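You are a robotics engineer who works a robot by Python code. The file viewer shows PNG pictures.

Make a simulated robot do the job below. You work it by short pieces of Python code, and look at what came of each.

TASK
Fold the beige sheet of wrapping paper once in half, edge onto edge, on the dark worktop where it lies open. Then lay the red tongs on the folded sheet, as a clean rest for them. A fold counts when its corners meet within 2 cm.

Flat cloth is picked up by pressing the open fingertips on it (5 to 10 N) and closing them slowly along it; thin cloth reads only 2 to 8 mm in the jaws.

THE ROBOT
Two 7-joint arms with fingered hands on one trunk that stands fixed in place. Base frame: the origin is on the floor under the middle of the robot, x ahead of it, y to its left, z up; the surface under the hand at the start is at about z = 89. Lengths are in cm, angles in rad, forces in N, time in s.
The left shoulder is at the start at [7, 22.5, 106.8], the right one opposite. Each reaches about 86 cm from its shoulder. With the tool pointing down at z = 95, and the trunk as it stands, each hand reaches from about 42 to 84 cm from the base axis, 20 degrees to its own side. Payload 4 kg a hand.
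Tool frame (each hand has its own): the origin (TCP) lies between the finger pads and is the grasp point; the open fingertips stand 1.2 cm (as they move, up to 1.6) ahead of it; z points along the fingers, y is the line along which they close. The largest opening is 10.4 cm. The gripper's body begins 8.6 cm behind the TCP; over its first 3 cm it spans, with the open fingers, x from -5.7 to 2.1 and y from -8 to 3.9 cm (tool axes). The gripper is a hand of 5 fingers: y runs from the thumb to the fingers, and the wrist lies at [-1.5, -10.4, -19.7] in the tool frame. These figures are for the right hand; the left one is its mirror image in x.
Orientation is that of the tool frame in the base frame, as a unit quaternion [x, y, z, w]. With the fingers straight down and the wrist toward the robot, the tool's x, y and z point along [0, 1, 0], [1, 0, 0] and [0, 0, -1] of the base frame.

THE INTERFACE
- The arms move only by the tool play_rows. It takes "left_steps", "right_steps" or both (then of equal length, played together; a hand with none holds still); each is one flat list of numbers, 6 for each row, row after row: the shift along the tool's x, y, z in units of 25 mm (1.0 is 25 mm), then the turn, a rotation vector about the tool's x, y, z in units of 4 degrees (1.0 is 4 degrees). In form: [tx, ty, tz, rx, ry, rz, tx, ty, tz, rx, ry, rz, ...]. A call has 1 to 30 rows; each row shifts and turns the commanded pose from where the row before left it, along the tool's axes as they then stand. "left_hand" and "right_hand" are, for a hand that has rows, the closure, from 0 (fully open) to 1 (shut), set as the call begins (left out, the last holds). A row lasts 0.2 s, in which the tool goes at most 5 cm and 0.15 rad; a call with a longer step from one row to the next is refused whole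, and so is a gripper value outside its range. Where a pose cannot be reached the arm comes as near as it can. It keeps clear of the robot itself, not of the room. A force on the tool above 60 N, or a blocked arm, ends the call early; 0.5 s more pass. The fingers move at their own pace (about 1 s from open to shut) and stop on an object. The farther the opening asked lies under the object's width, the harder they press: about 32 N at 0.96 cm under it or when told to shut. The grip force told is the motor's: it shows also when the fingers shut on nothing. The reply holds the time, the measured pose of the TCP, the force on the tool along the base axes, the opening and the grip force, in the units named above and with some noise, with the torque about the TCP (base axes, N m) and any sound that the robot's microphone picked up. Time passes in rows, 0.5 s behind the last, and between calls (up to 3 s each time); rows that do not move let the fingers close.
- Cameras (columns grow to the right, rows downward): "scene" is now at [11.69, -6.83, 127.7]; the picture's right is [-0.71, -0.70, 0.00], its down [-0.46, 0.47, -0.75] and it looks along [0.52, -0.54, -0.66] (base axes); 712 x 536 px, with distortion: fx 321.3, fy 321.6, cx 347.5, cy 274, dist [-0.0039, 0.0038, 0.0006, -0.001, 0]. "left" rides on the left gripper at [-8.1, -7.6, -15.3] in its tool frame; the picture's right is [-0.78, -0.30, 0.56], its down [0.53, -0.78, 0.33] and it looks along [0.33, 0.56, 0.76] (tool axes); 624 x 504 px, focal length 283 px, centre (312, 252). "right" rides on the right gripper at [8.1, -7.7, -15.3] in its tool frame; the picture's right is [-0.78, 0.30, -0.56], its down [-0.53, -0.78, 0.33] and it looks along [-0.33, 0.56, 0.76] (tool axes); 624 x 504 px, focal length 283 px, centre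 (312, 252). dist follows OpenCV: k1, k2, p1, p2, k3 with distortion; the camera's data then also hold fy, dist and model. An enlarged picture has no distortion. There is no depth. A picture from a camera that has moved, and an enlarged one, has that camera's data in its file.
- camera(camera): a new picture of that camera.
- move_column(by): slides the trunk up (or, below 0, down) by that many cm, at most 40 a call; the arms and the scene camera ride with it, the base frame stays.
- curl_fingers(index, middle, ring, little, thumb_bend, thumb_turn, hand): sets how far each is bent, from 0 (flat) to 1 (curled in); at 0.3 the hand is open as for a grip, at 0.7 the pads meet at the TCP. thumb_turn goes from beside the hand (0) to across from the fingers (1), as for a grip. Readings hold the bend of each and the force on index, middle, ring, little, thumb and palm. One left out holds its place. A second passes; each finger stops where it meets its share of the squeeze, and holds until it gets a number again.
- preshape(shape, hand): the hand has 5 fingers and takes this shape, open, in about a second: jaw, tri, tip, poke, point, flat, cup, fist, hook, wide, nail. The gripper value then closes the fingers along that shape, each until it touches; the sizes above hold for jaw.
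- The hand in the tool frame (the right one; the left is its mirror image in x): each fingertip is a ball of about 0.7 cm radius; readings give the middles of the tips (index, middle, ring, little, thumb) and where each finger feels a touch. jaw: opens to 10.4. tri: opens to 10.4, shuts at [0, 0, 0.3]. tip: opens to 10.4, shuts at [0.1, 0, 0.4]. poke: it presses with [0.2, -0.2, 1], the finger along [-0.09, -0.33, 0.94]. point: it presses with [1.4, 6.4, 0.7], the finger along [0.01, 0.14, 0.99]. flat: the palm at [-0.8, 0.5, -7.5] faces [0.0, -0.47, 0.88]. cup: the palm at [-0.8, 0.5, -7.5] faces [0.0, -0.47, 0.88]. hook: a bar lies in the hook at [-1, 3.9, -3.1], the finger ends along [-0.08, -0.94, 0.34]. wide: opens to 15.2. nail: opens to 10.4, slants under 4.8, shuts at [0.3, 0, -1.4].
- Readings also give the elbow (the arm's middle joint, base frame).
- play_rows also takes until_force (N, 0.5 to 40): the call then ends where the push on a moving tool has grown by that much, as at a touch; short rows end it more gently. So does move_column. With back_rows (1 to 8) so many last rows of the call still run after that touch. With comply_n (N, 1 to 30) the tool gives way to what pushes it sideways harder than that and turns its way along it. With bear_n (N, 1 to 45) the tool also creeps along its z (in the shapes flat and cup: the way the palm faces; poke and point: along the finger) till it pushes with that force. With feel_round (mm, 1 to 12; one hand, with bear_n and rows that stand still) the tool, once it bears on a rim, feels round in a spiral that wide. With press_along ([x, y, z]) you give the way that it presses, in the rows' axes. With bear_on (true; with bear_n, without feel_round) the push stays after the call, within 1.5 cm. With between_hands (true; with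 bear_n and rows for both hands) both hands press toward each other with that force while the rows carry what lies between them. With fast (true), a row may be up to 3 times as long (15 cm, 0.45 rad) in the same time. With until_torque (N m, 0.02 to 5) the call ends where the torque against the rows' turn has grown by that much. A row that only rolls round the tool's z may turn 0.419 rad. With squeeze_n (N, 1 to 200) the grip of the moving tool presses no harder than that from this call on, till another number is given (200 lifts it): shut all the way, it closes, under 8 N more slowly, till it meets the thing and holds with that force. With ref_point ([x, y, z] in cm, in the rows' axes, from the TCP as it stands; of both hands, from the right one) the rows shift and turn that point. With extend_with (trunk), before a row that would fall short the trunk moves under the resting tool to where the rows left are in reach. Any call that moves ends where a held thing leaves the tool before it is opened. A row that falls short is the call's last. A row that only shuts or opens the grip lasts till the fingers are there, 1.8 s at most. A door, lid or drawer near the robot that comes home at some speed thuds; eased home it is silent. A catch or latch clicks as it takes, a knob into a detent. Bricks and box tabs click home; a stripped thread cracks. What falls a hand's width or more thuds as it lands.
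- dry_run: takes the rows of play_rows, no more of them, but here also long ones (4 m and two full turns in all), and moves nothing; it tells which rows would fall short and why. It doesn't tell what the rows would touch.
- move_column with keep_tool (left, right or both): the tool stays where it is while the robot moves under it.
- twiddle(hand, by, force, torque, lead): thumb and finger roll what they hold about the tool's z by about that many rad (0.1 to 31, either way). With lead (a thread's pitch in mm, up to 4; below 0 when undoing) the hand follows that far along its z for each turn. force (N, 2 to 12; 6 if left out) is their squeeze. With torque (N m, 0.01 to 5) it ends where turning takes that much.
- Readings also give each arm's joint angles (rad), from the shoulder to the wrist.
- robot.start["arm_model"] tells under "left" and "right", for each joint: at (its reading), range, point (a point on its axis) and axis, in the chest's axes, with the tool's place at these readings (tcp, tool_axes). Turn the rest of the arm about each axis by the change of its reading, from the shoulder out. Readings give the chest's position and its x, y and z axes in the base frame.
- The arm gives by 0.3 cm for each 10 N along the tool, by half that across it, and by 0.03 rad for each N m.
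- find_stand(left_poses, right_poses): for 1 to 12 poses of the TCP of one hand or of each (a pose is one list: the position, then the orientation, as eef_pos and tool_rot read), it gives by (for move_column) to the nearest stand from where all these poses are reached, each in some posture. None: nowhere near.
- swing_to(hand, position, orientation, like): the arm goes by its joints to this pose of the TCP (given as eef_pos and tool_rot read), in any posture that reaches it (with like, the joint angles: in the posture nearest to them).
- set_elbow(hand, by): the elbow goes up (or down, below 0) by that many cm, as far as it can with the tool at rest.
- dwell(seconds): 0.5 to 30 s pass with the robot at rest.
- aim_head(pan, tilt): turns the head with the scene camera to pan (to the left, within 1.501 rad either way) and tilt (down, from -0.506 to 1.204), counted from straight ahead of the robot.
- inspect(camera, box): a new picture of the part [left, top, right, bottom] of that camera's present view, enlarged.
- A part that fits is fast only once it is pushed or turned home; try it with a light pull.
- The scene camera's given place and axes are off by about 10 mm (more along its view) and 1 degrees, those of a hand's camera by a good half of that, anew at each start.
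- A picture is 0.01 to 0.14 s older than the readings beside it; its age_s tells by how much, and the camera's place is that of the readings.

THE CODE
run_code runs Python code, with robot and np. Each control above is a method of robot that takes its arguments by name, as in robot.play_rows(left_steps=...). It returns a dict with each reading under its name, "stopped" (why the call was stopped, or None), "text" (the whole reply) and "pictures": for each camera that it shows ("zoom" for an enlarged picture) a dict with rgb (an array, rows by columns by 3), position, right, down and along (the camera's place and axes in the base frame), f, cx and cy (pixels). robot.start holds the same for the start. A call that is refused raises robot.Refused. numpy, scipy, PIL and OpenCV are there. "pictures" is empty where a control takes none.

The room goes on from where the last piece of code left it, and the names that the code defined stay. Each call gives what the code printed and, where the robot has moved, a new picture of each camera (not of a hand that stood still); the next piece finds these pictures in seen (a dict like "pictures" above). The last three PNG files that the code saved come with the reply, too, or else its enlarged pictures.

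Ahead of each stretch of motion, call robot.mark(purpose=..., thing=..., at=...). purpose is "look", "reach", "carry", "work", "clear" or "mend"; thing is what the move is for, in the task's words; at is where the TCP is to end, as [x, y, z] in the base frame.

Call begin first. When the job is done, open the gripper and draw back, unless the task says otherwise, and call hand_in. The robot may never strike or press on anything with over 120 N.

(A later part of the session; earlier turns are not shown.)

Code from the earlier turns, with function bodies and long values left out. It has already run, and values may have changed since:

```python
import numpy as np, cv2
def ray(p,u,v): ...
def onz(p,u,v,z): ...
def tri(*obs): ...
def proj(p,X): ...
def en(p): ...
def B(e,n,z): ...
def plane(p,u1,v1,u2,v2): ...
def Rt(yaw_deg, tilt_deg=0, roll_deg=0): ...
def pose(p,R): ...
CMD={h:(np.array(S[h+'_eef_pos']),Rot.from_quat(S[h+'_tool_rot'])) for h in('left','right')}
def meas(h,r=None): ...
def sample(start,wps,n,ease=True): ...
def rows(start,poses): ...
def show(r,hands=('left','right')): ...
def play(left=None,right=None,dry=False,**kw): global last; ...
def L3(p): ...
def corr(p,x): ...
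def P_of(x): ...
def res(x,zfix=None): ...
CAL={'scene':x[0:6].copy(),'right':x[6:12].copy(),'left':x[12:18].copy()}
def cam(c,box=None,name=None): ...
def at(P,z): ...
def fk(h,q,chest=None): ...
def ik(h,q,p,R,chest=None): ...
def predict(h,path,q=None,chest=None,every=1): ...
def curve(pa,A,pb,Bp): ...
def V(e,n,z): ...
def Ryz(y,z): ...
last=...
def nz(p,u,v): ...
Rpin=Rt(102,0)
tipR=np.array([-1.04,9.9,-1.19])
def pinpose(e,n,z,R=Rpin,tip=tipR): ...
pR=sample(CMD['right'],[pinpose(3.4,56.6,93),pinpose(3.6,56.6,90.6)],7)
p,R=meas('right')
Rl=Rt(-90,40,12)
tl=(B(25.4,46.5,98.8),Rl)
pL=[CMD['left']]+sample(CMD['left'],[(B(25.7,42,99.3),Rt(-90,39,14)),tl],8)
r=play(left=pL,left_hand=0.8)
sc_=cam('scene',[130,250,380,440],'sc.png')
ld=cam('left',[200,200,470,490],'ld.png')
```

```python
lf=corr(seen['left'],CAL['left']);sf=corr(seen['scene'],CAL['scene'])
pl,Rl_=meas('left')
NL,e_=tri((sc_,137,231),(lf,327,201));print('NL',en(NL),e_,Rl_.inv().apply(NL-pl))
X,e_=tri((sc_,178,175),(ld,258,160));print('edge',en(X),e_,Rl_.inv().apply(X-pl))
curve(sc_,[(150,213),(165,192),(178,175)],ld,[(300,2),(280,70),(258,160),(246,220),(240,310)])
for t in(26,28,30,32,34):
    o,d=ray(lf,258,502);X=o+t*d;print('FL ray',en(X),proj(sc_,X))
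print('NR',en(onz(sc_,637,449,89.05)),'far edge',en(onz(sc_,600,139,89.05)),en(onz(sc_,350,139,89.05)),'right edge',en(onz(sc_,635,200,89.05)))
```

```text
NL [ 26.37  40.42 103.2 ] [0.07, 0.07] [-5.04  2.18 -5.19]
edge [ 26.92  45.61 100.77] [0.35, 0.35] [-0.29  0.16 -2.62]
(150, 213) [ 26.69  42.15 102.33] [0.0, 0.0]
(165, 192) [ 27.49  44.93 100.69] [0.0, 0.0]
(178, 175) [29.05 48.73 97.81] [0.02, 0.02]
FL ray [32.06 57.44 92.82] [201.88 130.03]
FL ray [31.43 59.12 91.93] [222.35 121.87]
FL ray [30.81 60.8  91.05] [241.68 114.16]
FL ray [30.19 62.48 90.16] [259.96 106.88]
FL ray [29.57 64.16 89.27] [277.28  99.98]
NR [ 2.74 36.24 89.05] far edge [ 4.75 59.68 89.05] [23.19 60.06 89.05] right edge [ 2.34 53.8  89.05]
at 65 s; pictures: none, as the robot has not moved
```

```python
tl=(B(26.0,49.3,98.0),Rt(-90,40,14))
pL=sample(CMD['left'],[tl],5)
predict('left',pL,every=5)
play(left=pL,dry=True)
robot.mark(purpose='reach',thing='beige sheet of wrapping paper',at=L3(tl[0]))
r=play(left=pL)
sc_=cam('scene',[130,250,380,440],'sc.png');ld=cam('left',[200,150,500,504],'ld.png')
```

```text
0 elbow [ 40.14  13.76 104.51] wrist [ 46.08  44.14 106.99] q [ 1.22 -0.07 -0.95  0.73  2.21 -1.57 -1.61] err 0.000
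4 elbow [ 37.75  16.18 106.72] wrist [ 46.54  45.97 106.23] q [ 1.28 -0.18 -0.94  0.47  2.2  -1.62 -1.74] err 0.000
every row is in reach
left fingertips at the last pose, as now bent (base frame): [[51.7, -17.4, 98.8], [53.0, -18.4, 99.1], [54.5, -19.1, 99.7], [55.9, -19.3, 101.0], [54.2, -15.7, 96.6]]
t 66.8 stopped None
left enz [26.05 49.2  98.11] y [-0.77 -0.01  0.64] z [-0.62  0.24 -0.75] F [-0.14 -0.71  0.2 ] M [-0.01, 0.04, -0.02] w 2.2 gf 0.0
   ff [0.0, 0.0, 0.0, 0.0, 0.1, 0.0] tips [[-0.64, 1.79, 0.42], [1.08, 1.8, 0.4], [2.78, 1.81, -0.02], [4.4, 2.0, -1.22], [0.02, -1.9, 0.37]] elbow [ 38.59  16.12 107.24] q [1.309, -0.15, -1.093, 0.49, 2.356, -1.587, -1.766]
at 67 s; pictures: scene, left, sc.png, ld.png
```

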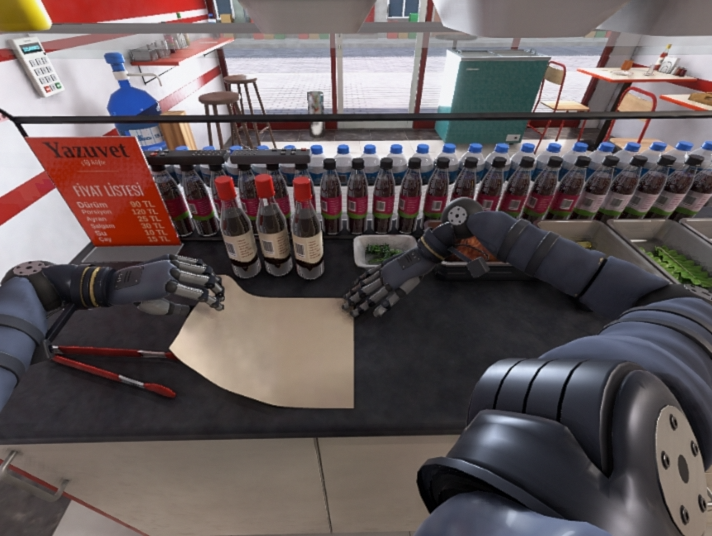

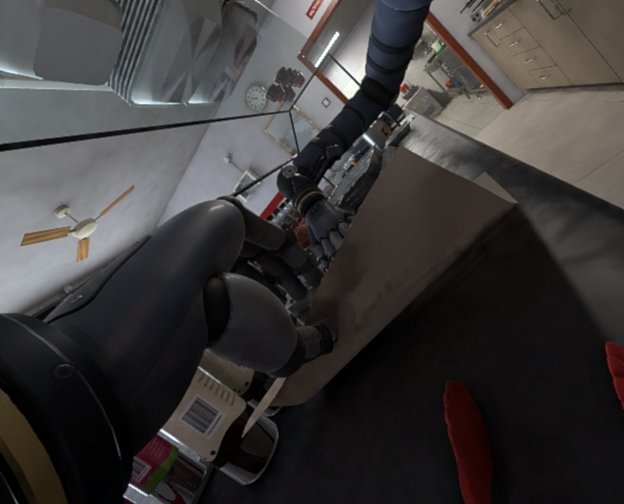

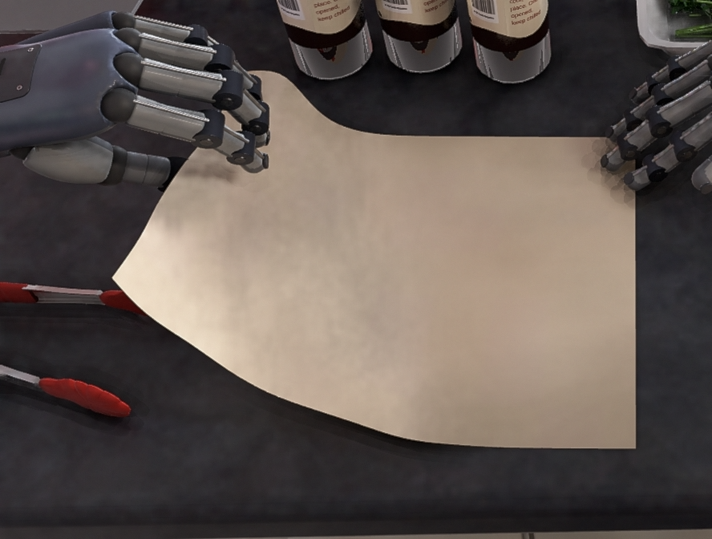

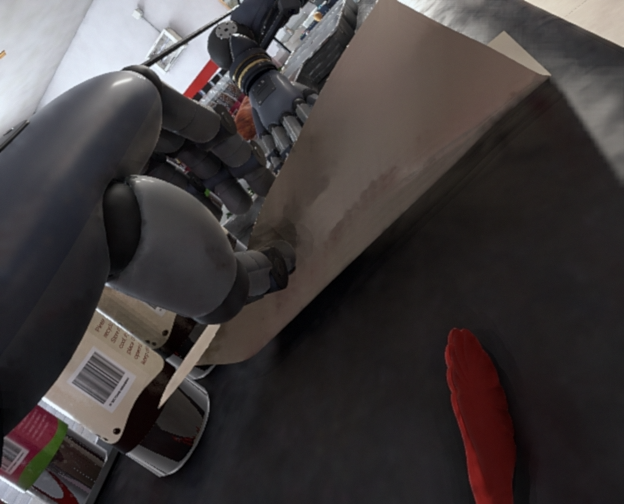

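```python
lf=corr(seen['left'],CAL['left'])
pl,Rl_=meas('left')
NL,e_=tri((sc_,112,278),(lf,399,146));print('NL',en(NL),e_,Rl_.inv().apply(NL-pl))
curve(sc_,[(135,243),(160,200),(180,170),(195,150)],ld,[(382,0),(330,80),(280,165),(250,240),(220,325)])
for t in(24,26,28,30):
    o,d=ray(ld,159,408);X=o+t*d;print('FL ray',en(X),proj(sc_,X),np.linalg.norm(X-NL))
robot.mark(purpose='work',thing='beige sheet of wrapping paper',at=L3(tl[0]))
r=play(left=[CMD['left']]*2,left_hand=1.0,squeeze_n=4)
sc_=cam('scene',[130,250,380,440],'sc.png');ld=cam('left',[200,130,520,480],'ld.png')
```

```text
NL [ 27.4   38.84 101.76] [0.14, 0.14] [-9.17  1.36 -6.05]
(135, 243) [ 27.36  41.07 101.28] [0.0, 0.0]
(160, 200) [ 27.69  44.56 100.42] [0.0, 0.0]
(180, 170) [28.16 47.8  99.2 ] [0.0, 0.0]
(195, 150) [28.56 50.45 98.04] [0.0, 0.0]
FL ray [30.75 58.58 95.93] [212.49  84.29] 20.860990426507648
FL ray [29.95 60.3  95.29] [234.8   74.13] 22.561247462063193
FL ray [29.14 62.02 94.66] [255.94  64.51] 24.307176975413302
FL ray [28.34 63.74 94.03] [275.99  55.38] 26.08961130380581
t 68.9 stopped None
left enz [25.99 49.19 98.13] y [-0.77 -0.01  0.64] z [-0.62  0.24 -0.75] F [ 0.49 -0.64  0.1 ] M [0.04, 0.02, 0.02] w 0.0 gf 4.2
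   ff [0.1, 0.0, 0.0, 0.0, 0.1, 0.0] tips [[-0.75, 0.31, 0.36], [1.02, 0.18, 0.5], [2.79, 0.03, 0.01], [4.13, 0.11, -1.23], [-0.04, -1.0, 0.47]] elbow [ 38.59  16.12 107.24] q [1.309, -0.15, -1.091, 0.49, 2.356, -1.587, -1.766]
at 69 s; pictures: scene, left, sc.png, ld.png
```

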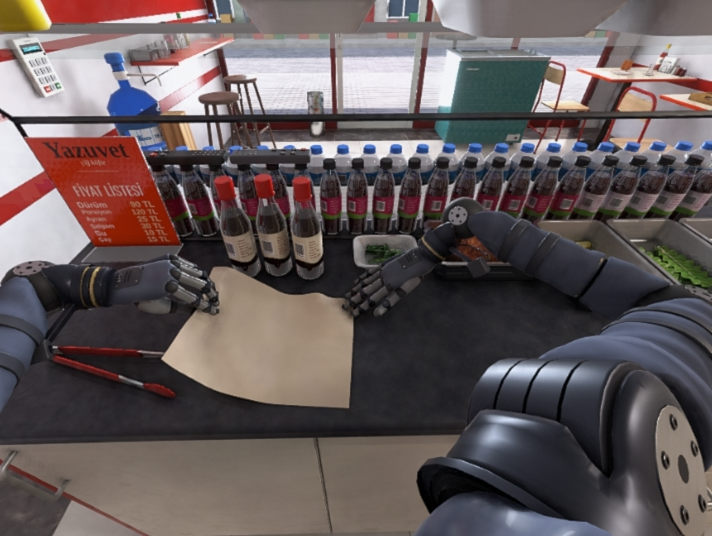

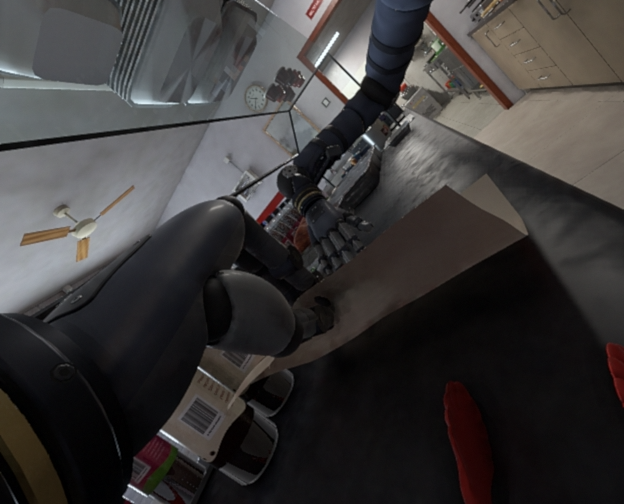

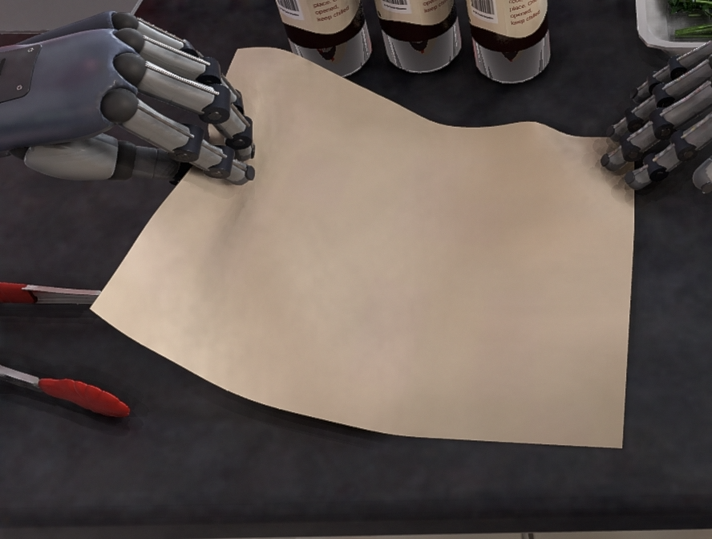

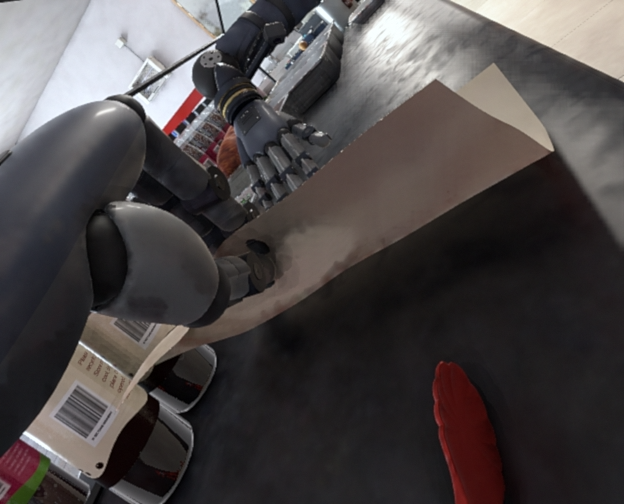

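```python
pl,Rl_=meas('left')
NL,e1=tri((sc_,90,308),(ld,436,79));FL,e2=tri((sc_,235,49),(ld,116,410))
print('NL',en(NL),e1,Rl_.inv().apply(NL-pl));print('FL',en(FL),e2,Rl_.inv().apply(FL-pl),np.linalg.norm(FL-NL))
print('NR',en(onz(sc_,623,448,89.05)),en(onz(ld,494,62,89.05)),'edge',en(onz(sc_,635,200,89.05)))
CMD['left']=meas('left')
w1=(B(21,48.3,101.8),Rt(-90,14,14));w2=(B(14.5,47.5,102),Rt(-90,-14,14))
w3=(B(9,47.3,98.5),Rt(-90,-30,14));w4=(B(5.5,47.3,93),Rt(-90,-30,14))
pL=sample(CMD['left'],[w1,w2,w3,w4],24)
predict('left',pL,every=3)
play(left=pL,dry=True)
```

```text
NL [29.04 38.55 99.72] [0.09, 0.09] [-9.58 -1.27 -5.65]
FL [29.33 60.49 97.36] [0.05, 0.05] [11.31 -3.13  1.21] 22.064750106447402
NR [ 3.46 36.27 89.05] [ 2.83 36.29 89.05] edge [ 2.31 53.73 89.05]
0 elbow [ 39.21  15.59 107.25] wrist [ 46.01  45.89 107.3 ] q [ 1.31 -0.12 -1.1   0.57  2.34 -1.55 -1.73] err 0.000
3 elbow [ 40.7   14.78 108.31] wrist [ 43.3   45.58 111.35] q [ 1.35 -0.07 -1.15  0.77  2.28 -1.45 -1.61] err 0.000
6 elbow [ 41.43  14.72 110.87] wrist [ 38.63  45.17 116.31] q [ 1.43 -0.05 -1.23  0.95  2.18 -1.36 -1.47] err 0.000
9 elbow [ 40.8   15.51 114.13] wrist [ 32.1   44.73 120.04] q [ 1.54 -0.08 -1.33  1.08  2.06 -1.3  -1.31] err 0.000
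12 elbow [ 38.27  17.07 117.91] wrist [ 24.18  44.34 122.65] q [ 1.66 -0.17 -1.43  1.15  1.95 -1.28 -1.15] err 0.000
15 elbow [ 32.97  19.22 121.21] wrist [ 14.41  44.05 123.11] q [ 1.78 -0.33 -1.54  1.15  1.84 -1.3  -1.  ] err 0.000
18 elbow [ 28.22  20.77 120.95] wrist [  7.6   43.96 119.85] q [ 1.79 -0.49 -1.63  1.1   1.77 -1.29 -0.91] err 0.000
21 elbow [ 26.64  21.36 119.31] wrist [  5.5   43.96 116.63] q [ 1.74 -0.54 -1.68  1.08  1.74 -1.24 -0.88] err 0.000
23 elbow [ 26.04  21.57 118.51] wrist [  4.8   43.97 115.11] q [ 1.72 -0.56 -1.7   1.07  1.73 -1.22 -0.87] err 0.000
left hand would fall short: row 17, 18, 19, 20, 21, 22, 23, 24 (row 17: the arm would meet the robot's body; short by 1.4 cm and 0.07 rad; no clear posture reaches the last pose from here; it does with the tool turned by [-0.454, 0.052, -0.262] rad about the base axes; with extend_with the robot looks for a place from which the rows are in reach)
left fingertips at the last pose, as now bent (base frame): [[37.0, -29.2, 92.4], [38.2, -30.5, 92.8], [39.0, -31.8, 93.6], [39.2, -33.2, 94.9], [38.2, -29.0, 93.2]]
at 69 s; pictures: scene
```

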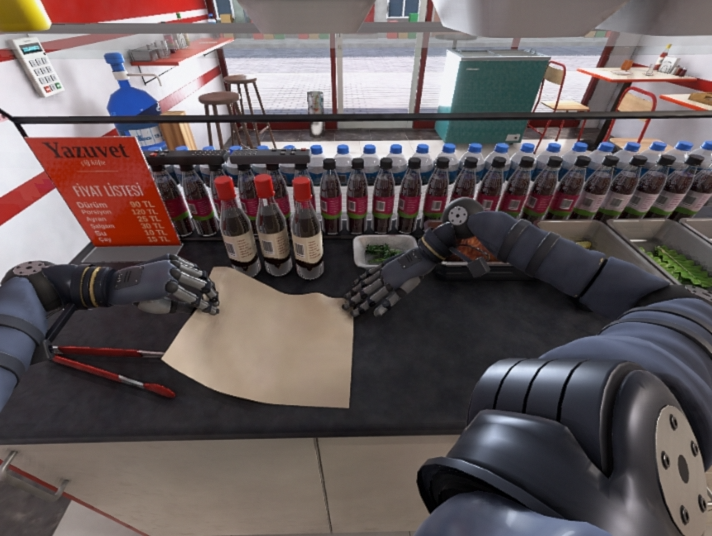

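```python
for t3,t4,ro in[(-18,-10,18),(-14,-5,18),(-10,0,18)]:
    w1=(B(21,48.3,101.8),Rt(-90,12,16));w2=(B(14.5,47.5,102),Rt(-90,-14,ro))
    w3=(B(9,47.3,98.5),Rt(-90,t3,ro));w4=(B(5.5,47.3,93),Rt(-90,t4,ro));w5=(B(5.0,47.3,90.4),Rt(-90,t4+2,ro))
    pL=sample(CMD['left'],[w1,w2,w3,w4,w5],26)
    print(t3,t4);play(left=pL,dry=True)
```

```text
-18 -10
every row is in reach
left fingertips at the last pose, as now bent (base frame): [[36.5, -29.8, 89.8], [37.8, -31.0, 90.3], [38.8, -32.0, 91.3], [39.3, -32.9, 92.8], [37.9, -29.4, 90.2]]
-14 -5
every row is in reach
left fingertips at the last pose, as now bent (base frame): [[36.4, -29.9, 89.8], [37.8, -31.0, 90.3], [38.9, -32.0, 91.3], [39.4, -32.8, 92.9], [37.8, -29.4, 90.1]]
-10 0
every row is in reach
left fingertips at the last pose, as now bent (base frame): [[36.4, -29.9, 89.8], [37.8, -31.0, 90.3], [38.9, -31.9, 91.3], [39.6, -32.6, 92.9], [37.8, -29.5, 90.0]]
at 69 s; pictures: scene
```

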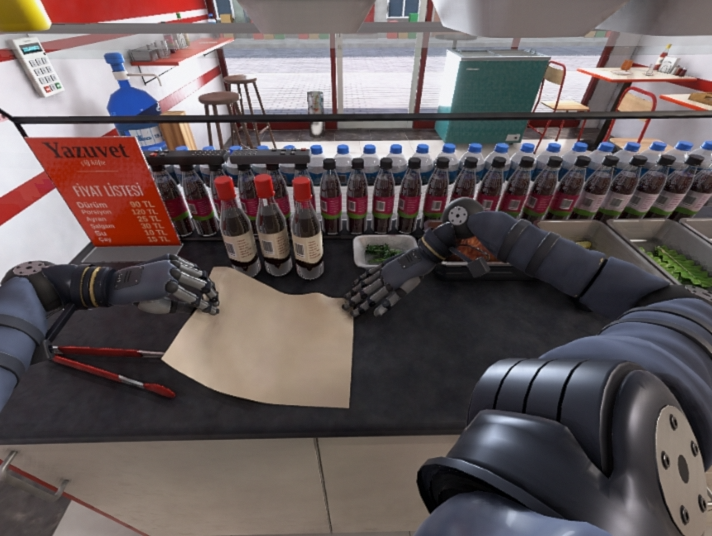

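```python
w1=(B(21,48.3,101.5),Rt(-90,12,16));w2=(B(13.5,47.5,101.5),Rt(-90,-16,18))
pL=sample(CMD['left'],[w1,w2],16)
predict('left',pL,every=5)
robot.mark(purpose='work',thing='beige sheet of wrapping paper',at=L3(w2[0]))
r=play(left=pL)
show(r,['right'])
sc_=cam('scene',[170,220,420,440],'sc.png');rd=cam('right',None,'rd.png')
```

```text
0 elbow [ 39.27  15.54 107.23] wrist [ 46.03  45.85 107.31] q [ 1.31 -0.12 -1.1   0.58  2.34 -1.55 -1.73] err 0.000
5 elbow [ 41.84  14.28 110.18] wrist [ 39.54  44.81 115.42] q [ 1.41 -0.03 -1.22  0.95  2.19 -1.35 -1.5 ] err 0.000
10 elbow [ 40.46  15.75 115.83] wrist [ 27.66  43.56 121.07] q [ 1.59 -0.09 -1.39  1.19  1.96 -1.22 -1.22] err 0.000
15 elbow [ 36.46  17.83 119.91] wrist [ 18.25  42.82 122.86] q [ 1.73 -0.22 -1.5   1.24  1.84 -1.22 -1.04] err 0.000
t 72.8 stopped None
left enz [ 13.37  47.6  101.53] y [-0.96  0.   -0.27] z [ 0.26  0.3  -0.92] F [-0.07 -0.07  0.4 ] M [0.04, -0.01, 0.0] w 0.0 gf 3.4
   ff [0.0, 0.1, 0.0, 0.0, 0.0, 0.0] tips [[-0.74, 0.44, 0.47], [1.07, 0.29, 0.6], [2.79, 0.03, 0.01], [4.13, 0.11, -1.23], [0.01, -0.89, 0.38]] elbow [ 36.12  17.49 122.27] q [1.819, -0.227, -1.604, 1.227, 1.986, -1.134, -1.082]
t 72.8 stopped None
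right enz [-6.98 57.95 87.36] y [ 0.98 -0.21  0.03] z [ 0.03  0.   -1.  ] F [-1.77  0.35  6.4 ] M [0.58, -0.48, -0.07] w 0.0 gf 0.2
   ff [0.1, 0.1, 0.1, 0.1, 0.1, 0.0] tips [[1.2, 9.52, -2.19], [-1.16, 10.63, -1.93], [-3.33, 9.65, -2.31], [-5.42, 7.57, -3.55], [4.11, 5.63, -4.68]] elbow [-38.18  38.01 106.07] q [-0.794, 1.19, 0.806, 1.85, 1.888, -1.26, -1.08]
at 73 s; pictures: scene, left, sc.png, rd.png
```

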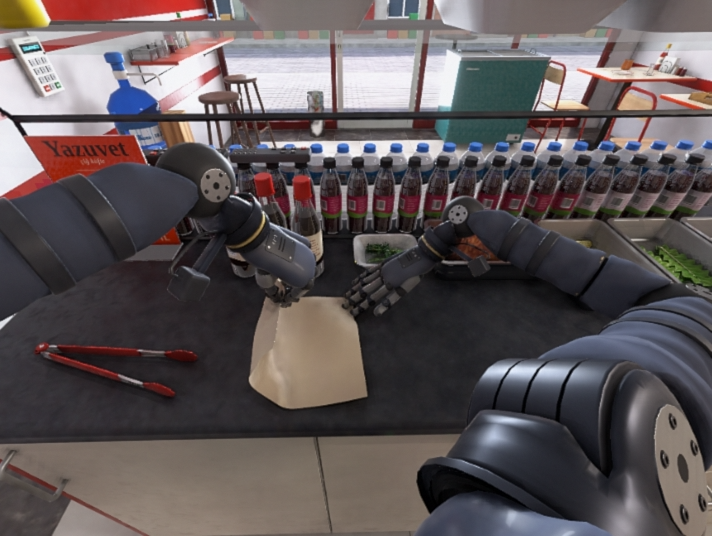

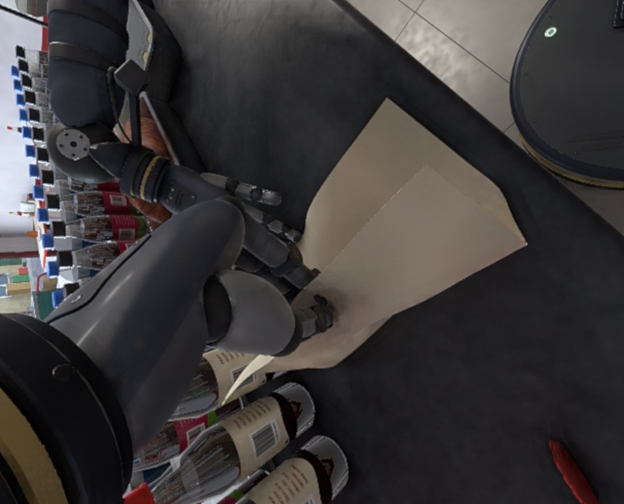

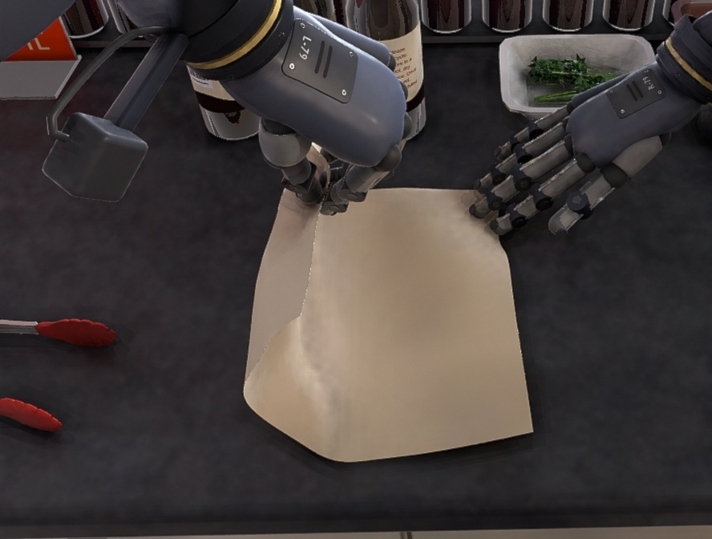

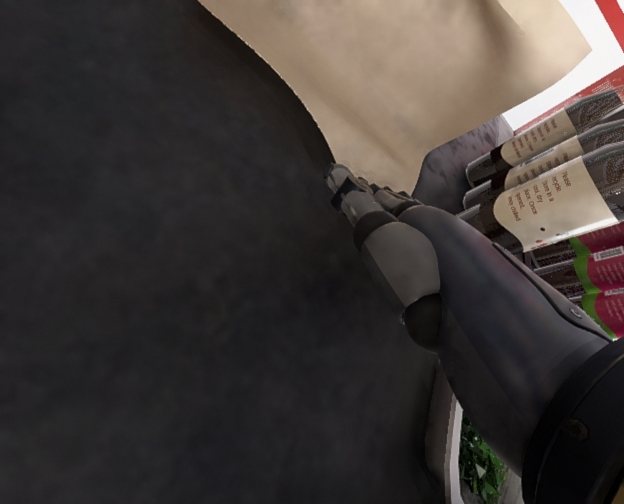

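```python
lf=corr(seen['left'],CAL['left'])
pl,Rl_=meas('left')
X,e_=tri((sc_,533,432),(lf,387,97));print('NR',en(X),e_)
NL,e_=tri((sc_,301,317),(lf,428,163));print('NL',en(NL),e_,Rl_.inv().apply(NL-pl))
FL,e_=tri((rd,592,49),(lf,222,405));print('FL',en(FL),e_,Rl_.inv().apply(FL-pl))
w3=(B(9,47.3,98),Rt(-90,-19,18));w4=(B(6.5,47.3,94.5),Rt(-90,-14,18))
pL=sample(CMD['left'],[w3,w4],10)
play(left=pL,dry=True)
robot.mark(purpose='work',thing='beige sheet of wrapping paper',at=L3(w4[0]))
r=play(left=pL)
show(r,['right'])
sc_=cam('scene',[210,240,430,430],'sc.png');rd=cam('right',None,'rd.png')
```

```text
NR [ 0.74 36.74 91.46] [0.05, 0.05]
NL [ 12.85  36.56 103.83] [0.06, 0.06] [-9.79 -0.12 -5.61]
FL [ 15.24  59.39 103.89] [0.1, 0.1] [11.77 -2.44  1.91]
every row is in reach
left fingertips at the last pose, as now bent (base frame): [[37.6, -28.7, 93.8], [38.8, -30.0, 94.2], [39.8, -31.0, 95.3], [40.2, -32.0, 96.8], [38.9, -28.4, 94.3]]
t 75.9 stopped None
left enz [ 6.35 47.35 94.51] y [-0.97 -0.   -0.24] z [ 0.22  0.31 -0.92] F [-0.   -0.14  0.8 ] M [0.07, -0.03, 0.04] w 0.0 gf 4.2
   ff [0.1, 0.0, 0.0, 0.0, 0.0, 0.0] tips [[-0.74, 0.44, 0.47], [1.07, 0.29, 0.6], [2.79, 0.03, 0.01], [4.13, 0.11, -1.23], [0.01, -0.89, 0.38]] elbow [ 32.87  19.99 116.68] q [1.656, -0.353, -1.614, 1.237, 1.792, -1.049, -0.946]
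t 75.9 stopped None
right enz [-7.03 57.83 87.53] y [ 0.98 -0.21  0.03] z [ 0.03  0.   -1.  ] F [-2.19 -0.07  7.3 ] M [0.64, -0.51, -0.02] w 0.0 gf 0.1
   ff [0.1, 0.2, 0.0, 0.1, 0.0, 0.0] tips [[1.2, 9.52, -2.19], [-0.93, 10.53, -1.83], [-3.33, 9.65, -2.31], [-5.42, 7.57, -3.55], [4.11, 5.63, -4.68]] elbow [-37.94  37.77 105.57] q [-0.794, 1.189, 0.819, 1.852, 1.89, -1.271, -1.075]
at 76 s; pictures: scene, left, sc.png, rd.png
```

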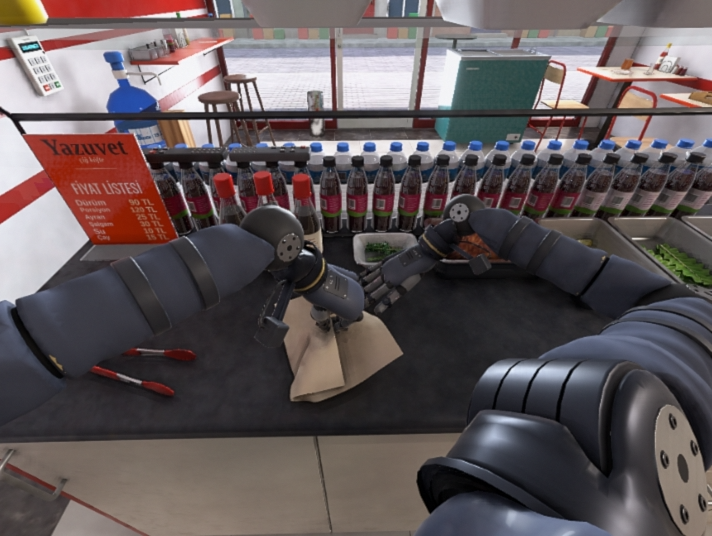

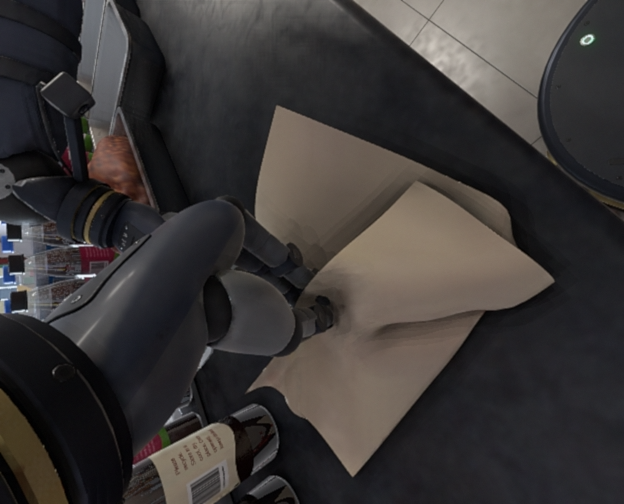

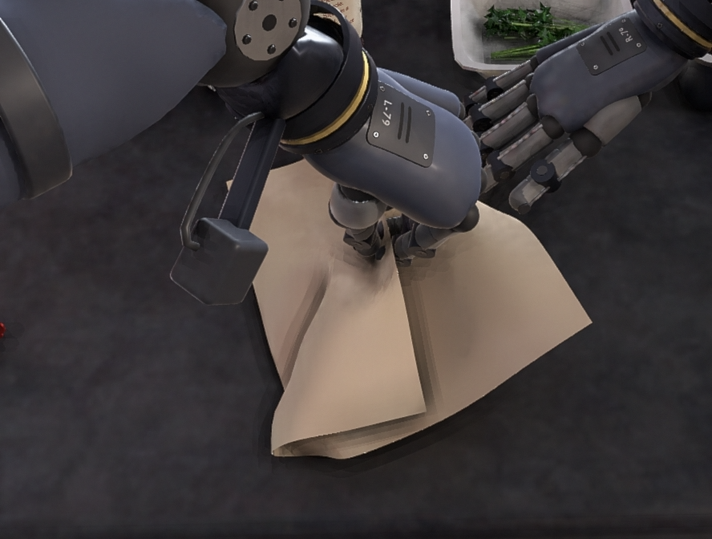

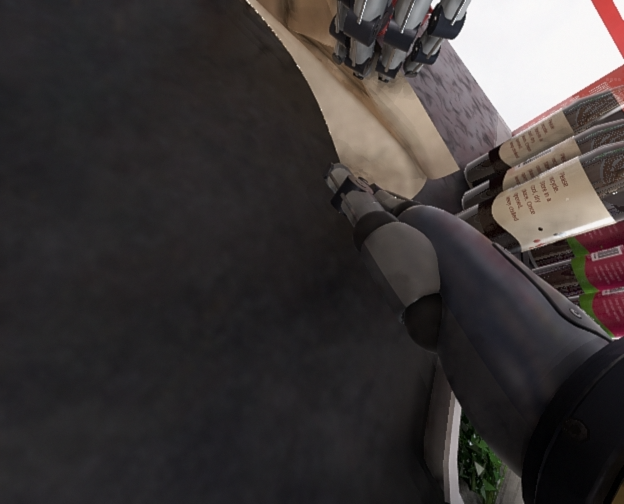

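```python
lf=corr(seen['left'],CAL['left'])
pl,Rl_=meas('left')
for k,(a_,b_) in {'NR':((592,323),(276,106)),'NL':((426,412),(417,181)),'near nose':((272,455),(555,282)),'near bottom kink':((345,459),(511,212)),'far nose':((227,183),(353,476)),'valley end':((286,388),(487,310))}.items():
    X,e_=tri((sc_,*a_),(lf,*b_));print(k,en(X),e_)
X,e_=tri((rd,458,171),(lf,247,391));print('far?',en(X),e_)
X,e_=tri((rd,458,171),(lf,353,476));print('far nose?',en(X),e_)
l9=cam('left',[230,90,570,490],'l9.png');r9=cam('right',[230,0,480,220],'r9.png')
```

```text
NR [-4.64 40.53 96.37] [0.07, 0.07]
NL [ 4.04 38.1  92.03] [0.07, 0.07]
near nose [12.3  36.9  89.93] [0.08, 0.08]
near bottom kink [ 8.36 36.04 90.98] [0.02, 0.02]
far nose [17.65 56.47 90.44] [0.11, 0.11]
valley end [11.77 39.92 91.5 ] [0.01, 0.01]
far? [ 7.95 59.55 94.35] [0.07, 0.07]
far nose? [18.84 61.91 88.89] [2.31, 2.31]
at 76 s; pictures: l9.png, r9.png
```

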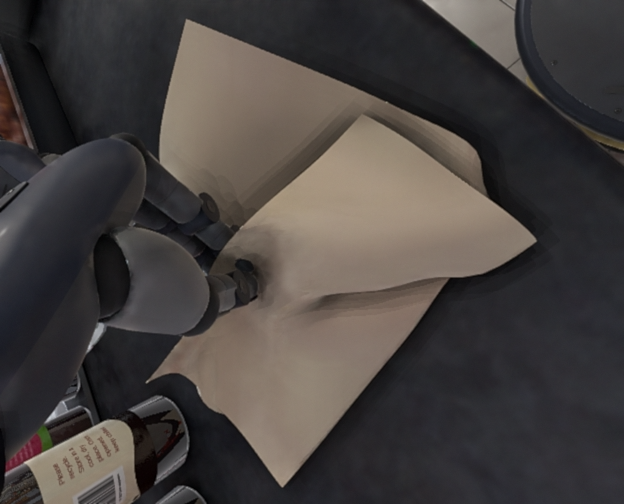

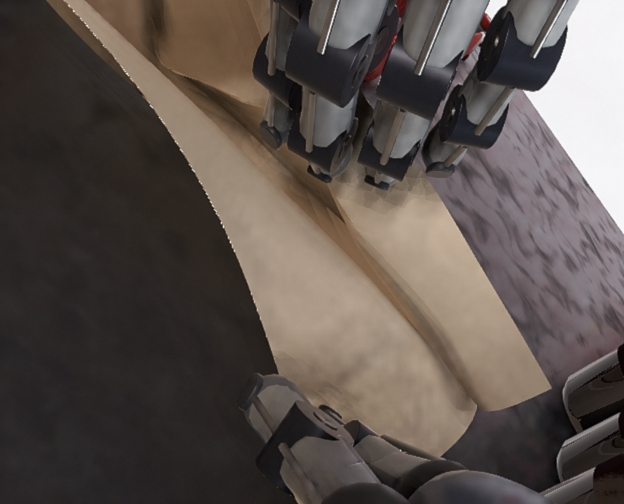

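```python
robot.mark(purpose='work',thing='beige sheet of wrapping paper',at=L3(CMD['left'][0]))
r=robot.curl_fingers(hand='left',index=0.35,middle=0.35,ring=0.35,little=0.35);last=r;show(r);print(r['left_bend'])
sc_=cam('scene',[210,240,430,430],'sc.png');lf=cam('left',None,'lf.png');rd=cam('right',None,'rd.png')
```

```text
t 77.3 stopped None
left enz [ 6.36 47.38 94.5 ] y [-0.97  0.   -0.23] z [ 0.22  0.31 -0.92] F [-0.49 -0.49 -0.6 ] M [0.0, 0.01, 0.03] w 0.12 gf 0.2
   ff [0.0, 0.1, 0.0, 0.0, 0.0, 0.0] tips [[-0.67, 1.2, 0.61], [1.03, 1.1, 0.67], [2.75, 0.7, 0.06], [4.49, 0.96, -0.91], [-0.06, -0.18, 0.24]] elbow [ 32.94  19.57 116.35] q [1.655, -0.351, -1.614, 1.237, 1.792, -1.047, -0.946]
right enz [-6.84 57.82 87.32] y [ 0.98 -0.21  0.01] z [ 0.02  0.   -1.  ] F [-1.27  0.42  3.6 ] M [0.36, -0.28, -0.01] w 0.0 gf 0.2
   ff [0.1, 0.1, 0.1, 0.0, 0.1, 0.0] tips [[1.15, 9.59, -2.39], [-1.04, 10.72, -2.19], [-3.33, 9.65, -2.31], [-5.42, 7.57, -3.55], [4.11, 5.63, -4.68]] elbow [-37.75  38.13 105.94] q [-0.796, 1.196, 0.812, 1.852, 1.881, -1.269, -1.068]
[0.64, 0.64, 0.69, 0.66, 0.7, 1.0]
at 80 s; pictures: scene, left, sc.png, lf.png, rd.png
```

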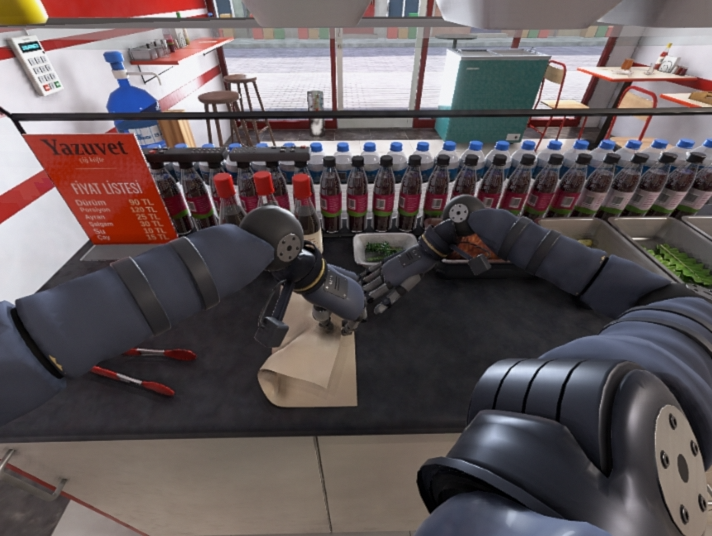

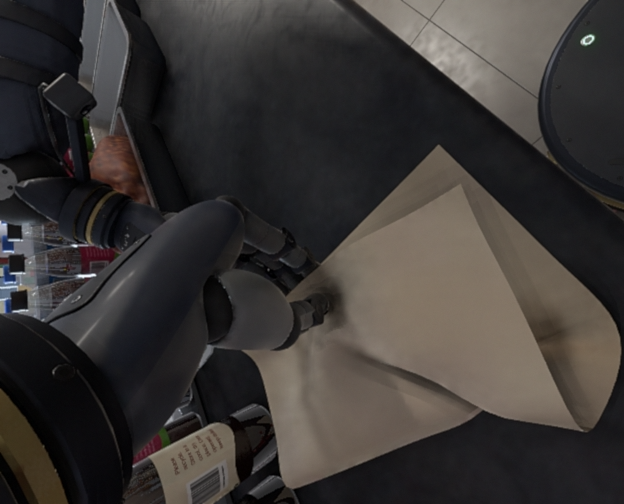

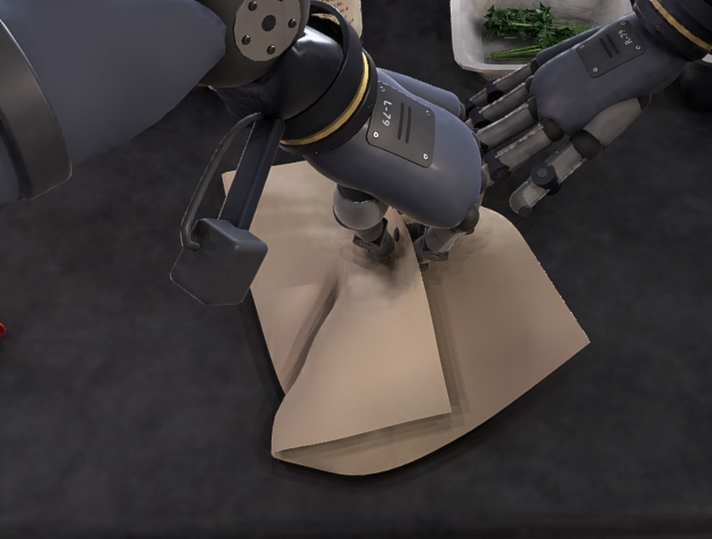

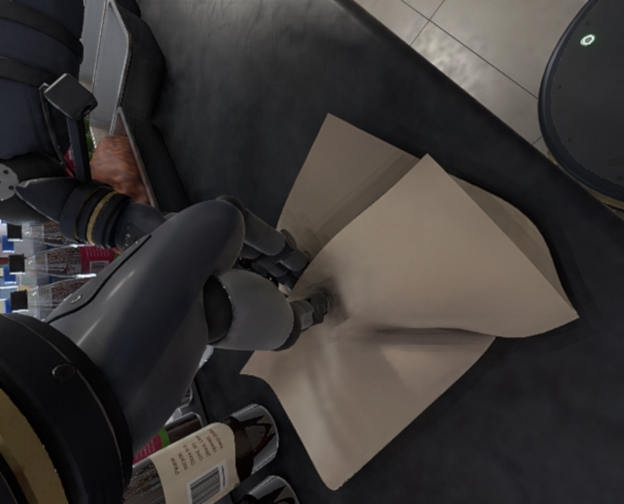

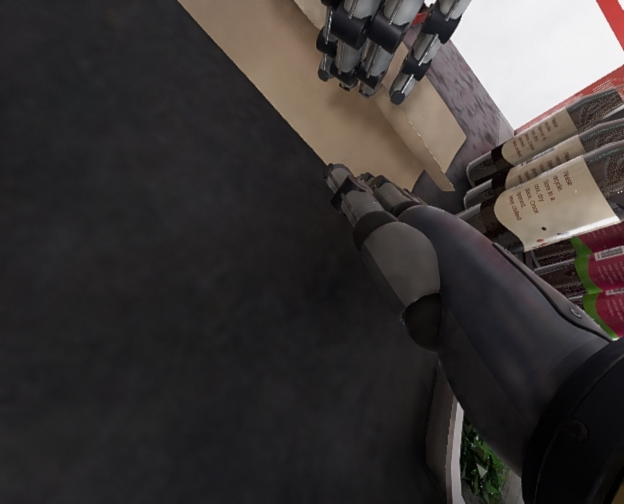

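```python
r=robot.dwell(seconds=1.0);last=r;show(r);print(r['left_bend'])
sc_=cam('scene',[210,240,430,430],'sc.png');lf=cam('left',None,'lf.png');rd=cam('right',None,'rd.png')
```

```text
t 82.3 stopped None
left enz [ 6.4  47.37 94.49] y [-0.97  0.   -0.23] z [ 0.22  0.31 -0.92] F [0.14 0.71 0.9 ] M [0.04, 0.02, -0.02] w 1.89 gf 0.1
   ff [0.0, 0.1, 0.0, 0.0, 0.0, 0.0] tips [[-0.52, 3.33, 0.77], [1.05, 3.36, 0.72], [2.58, 3.75, 0.39], [3.96, 3.81, -1.09], [-0.1, -0.03, 0.08]] elbow [ 32.94  19.57 116.35] q [1.655, -0.351, -1.614, 1.237, 1.792, -1.047, -0.946]
right enz [-6.85 57.74 87.38] y [ 0.98 -0.21  0.02] z [ 0.02  0.   -1.  ] F [0.85 0.57 6.2 ] M [0.49, -0.43, 0.0] w 0.0 gf 0.1
   ff [0.1, 0.1, 0.0, 0.0, 0.1, 0.0] tips [[1.26, 9.59, -2.49], [-1.14, 10.59, -2.05], [-3.33, 9.65, -2.31], [-5.42, 7.57, -3.55], [4.11, 5.63, -4.68]] elbow [-37.92  38.2  105.51] q [-0.794, 1.192, 0.813, 1.852, 1.887, -1.269, -1.073]
[0.47, 0.48, 0.46, 0.47, 0.78, 1.0]
at 82 s; pictures: scene, left, sc.png, lf.png, rd.png
```

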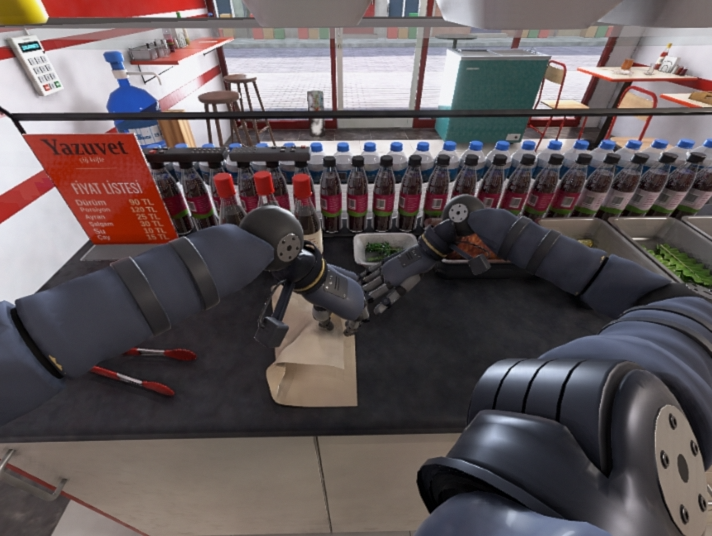

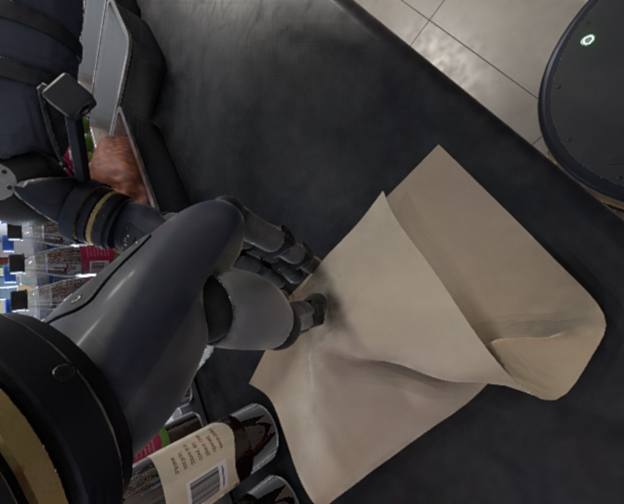

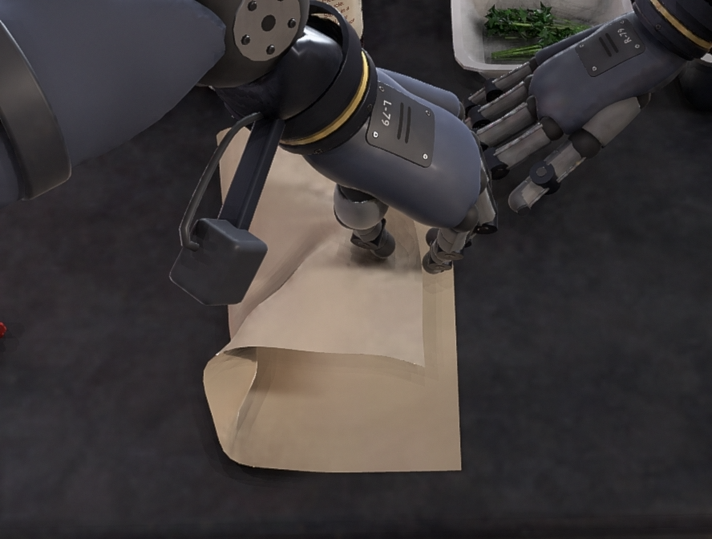

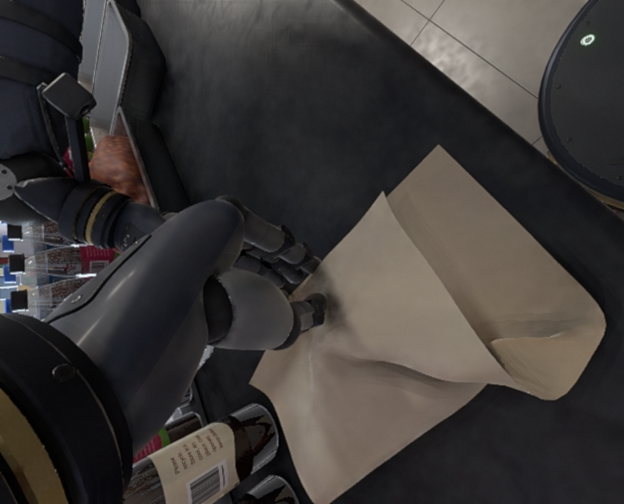

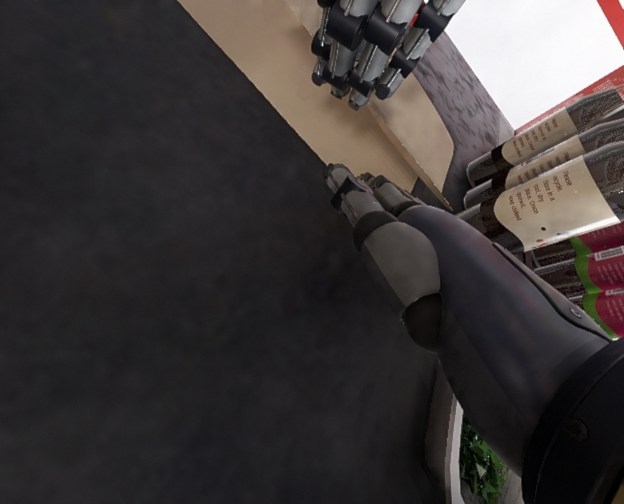

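```python
for k,(a_,b_) in {'NR':((461,470),(439,144)),'NL':((425,366),(385,190)),'loop top':((224,352),(506,370)),'loop left':((204,372),(553,400)),'loop bottom':((235,463),(606,325)),'far nose':((218,134),(318,503)),'inner kink':((257,348),(493,342)),'valley end':((232,335),(487,384))}.items():
    X,e_=tri((sc_,*a_),(lf,*b_));print(k,en(X),e_)
X,e_=tri((rd,455,214),(lf,249,383));print('FL',en(X),e_)
l9=cam('left',[330,270,624,504],'l9.png');r9=cam('right',[280,20,500,240],'r9.png');s9=cam('scene',[250,310,370,415],'s9.png')
```

```text
NR [ 2.27 36.19 89.41] [0.04, 0.04]
NL [ 4.16 39.24 94.48] [0.05, 0.05]
loop top [14.12 39.57 95.66] [0.37, 0.37]
loop left [15.75 39.48 93.91] [0.07, 0.07]
loop bottom [14.67 36.69 89.56] [0.24, 0.24]
far nose [18.4  59.69 92.09] [0.27, 0.27]
inner kink [12.52 38.88 97.  ] [0.0, 0.0]
valley end [14.08 40.53 95.72] [0.15, 0.15]
FL [ 7.11 62.67 92.05] [0.02, 0.02]
at 82 s; pictures: l9.png, r9.png, s9.png
```

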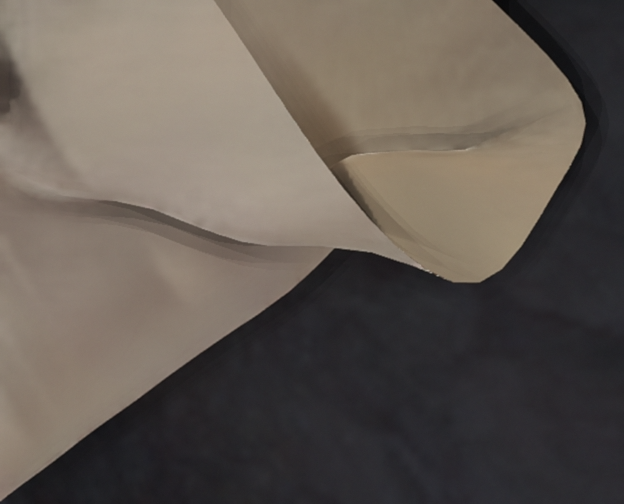

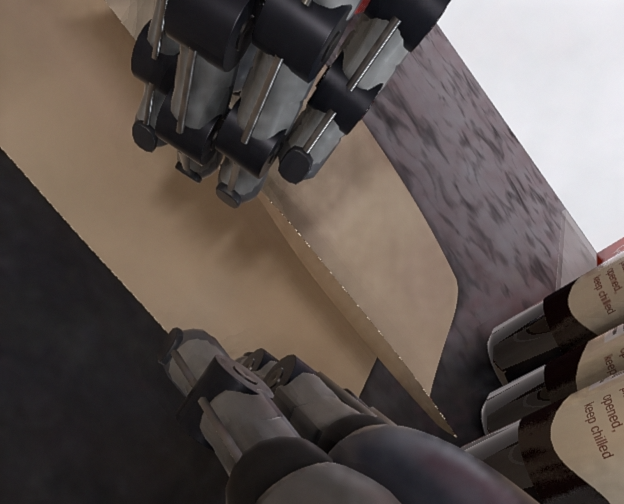

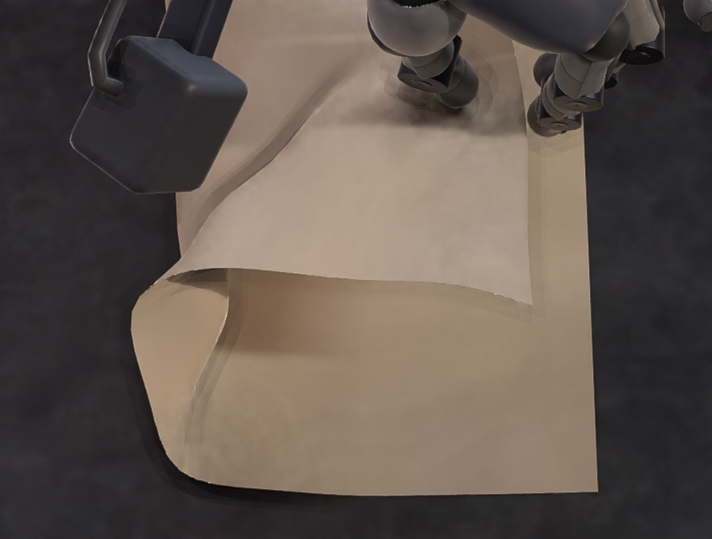

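```python
CMD['left']=meas('left')
w=(B(9,47.4,97.5),Rt(-90,-5,14))
pL=sample(CMD['left'],[w],7)
robot.mark(purpose='mend',thing='beige sheet of wrapping paper',at=L3(w[0]))
r=play(left=pL);print(r['left_bend'])
sc_=cam('scene',[210,240,430,430],'sc.png');rd=cam('right',None,'rd.png')
```

```text
t 85.0 stopped None
left enz [ 9.16 47.47 97.45] y [-1.   -0.01 -0.09] z [ 0.09  0.24 -0.97] F [ 0.71 -0.42  0.1 ] M [0.02, 0.02, 0.0] w 2.6 gf 0.0
   ff [0.0, 0.0, 0.1, 0.0, 0.0, 0.1] tips [[-0.44, 3.94, 0.69], [1.05, 4.75, 0.54], [2.66, 5.27, -0.02], [4.14, 5.01, -1.61], [-0.1, -0.03, 0.08]] elbow [ 35.07  18.64 115.81] q [1.611, -0.272, -1.499, 1.182, 1.915, -1.141, -1.059]
[0.41, 0.39, 0.35, 0.37, 0.8, 1.0]
at 85 s; pictures: scene, left, sc.png, rd.png
```

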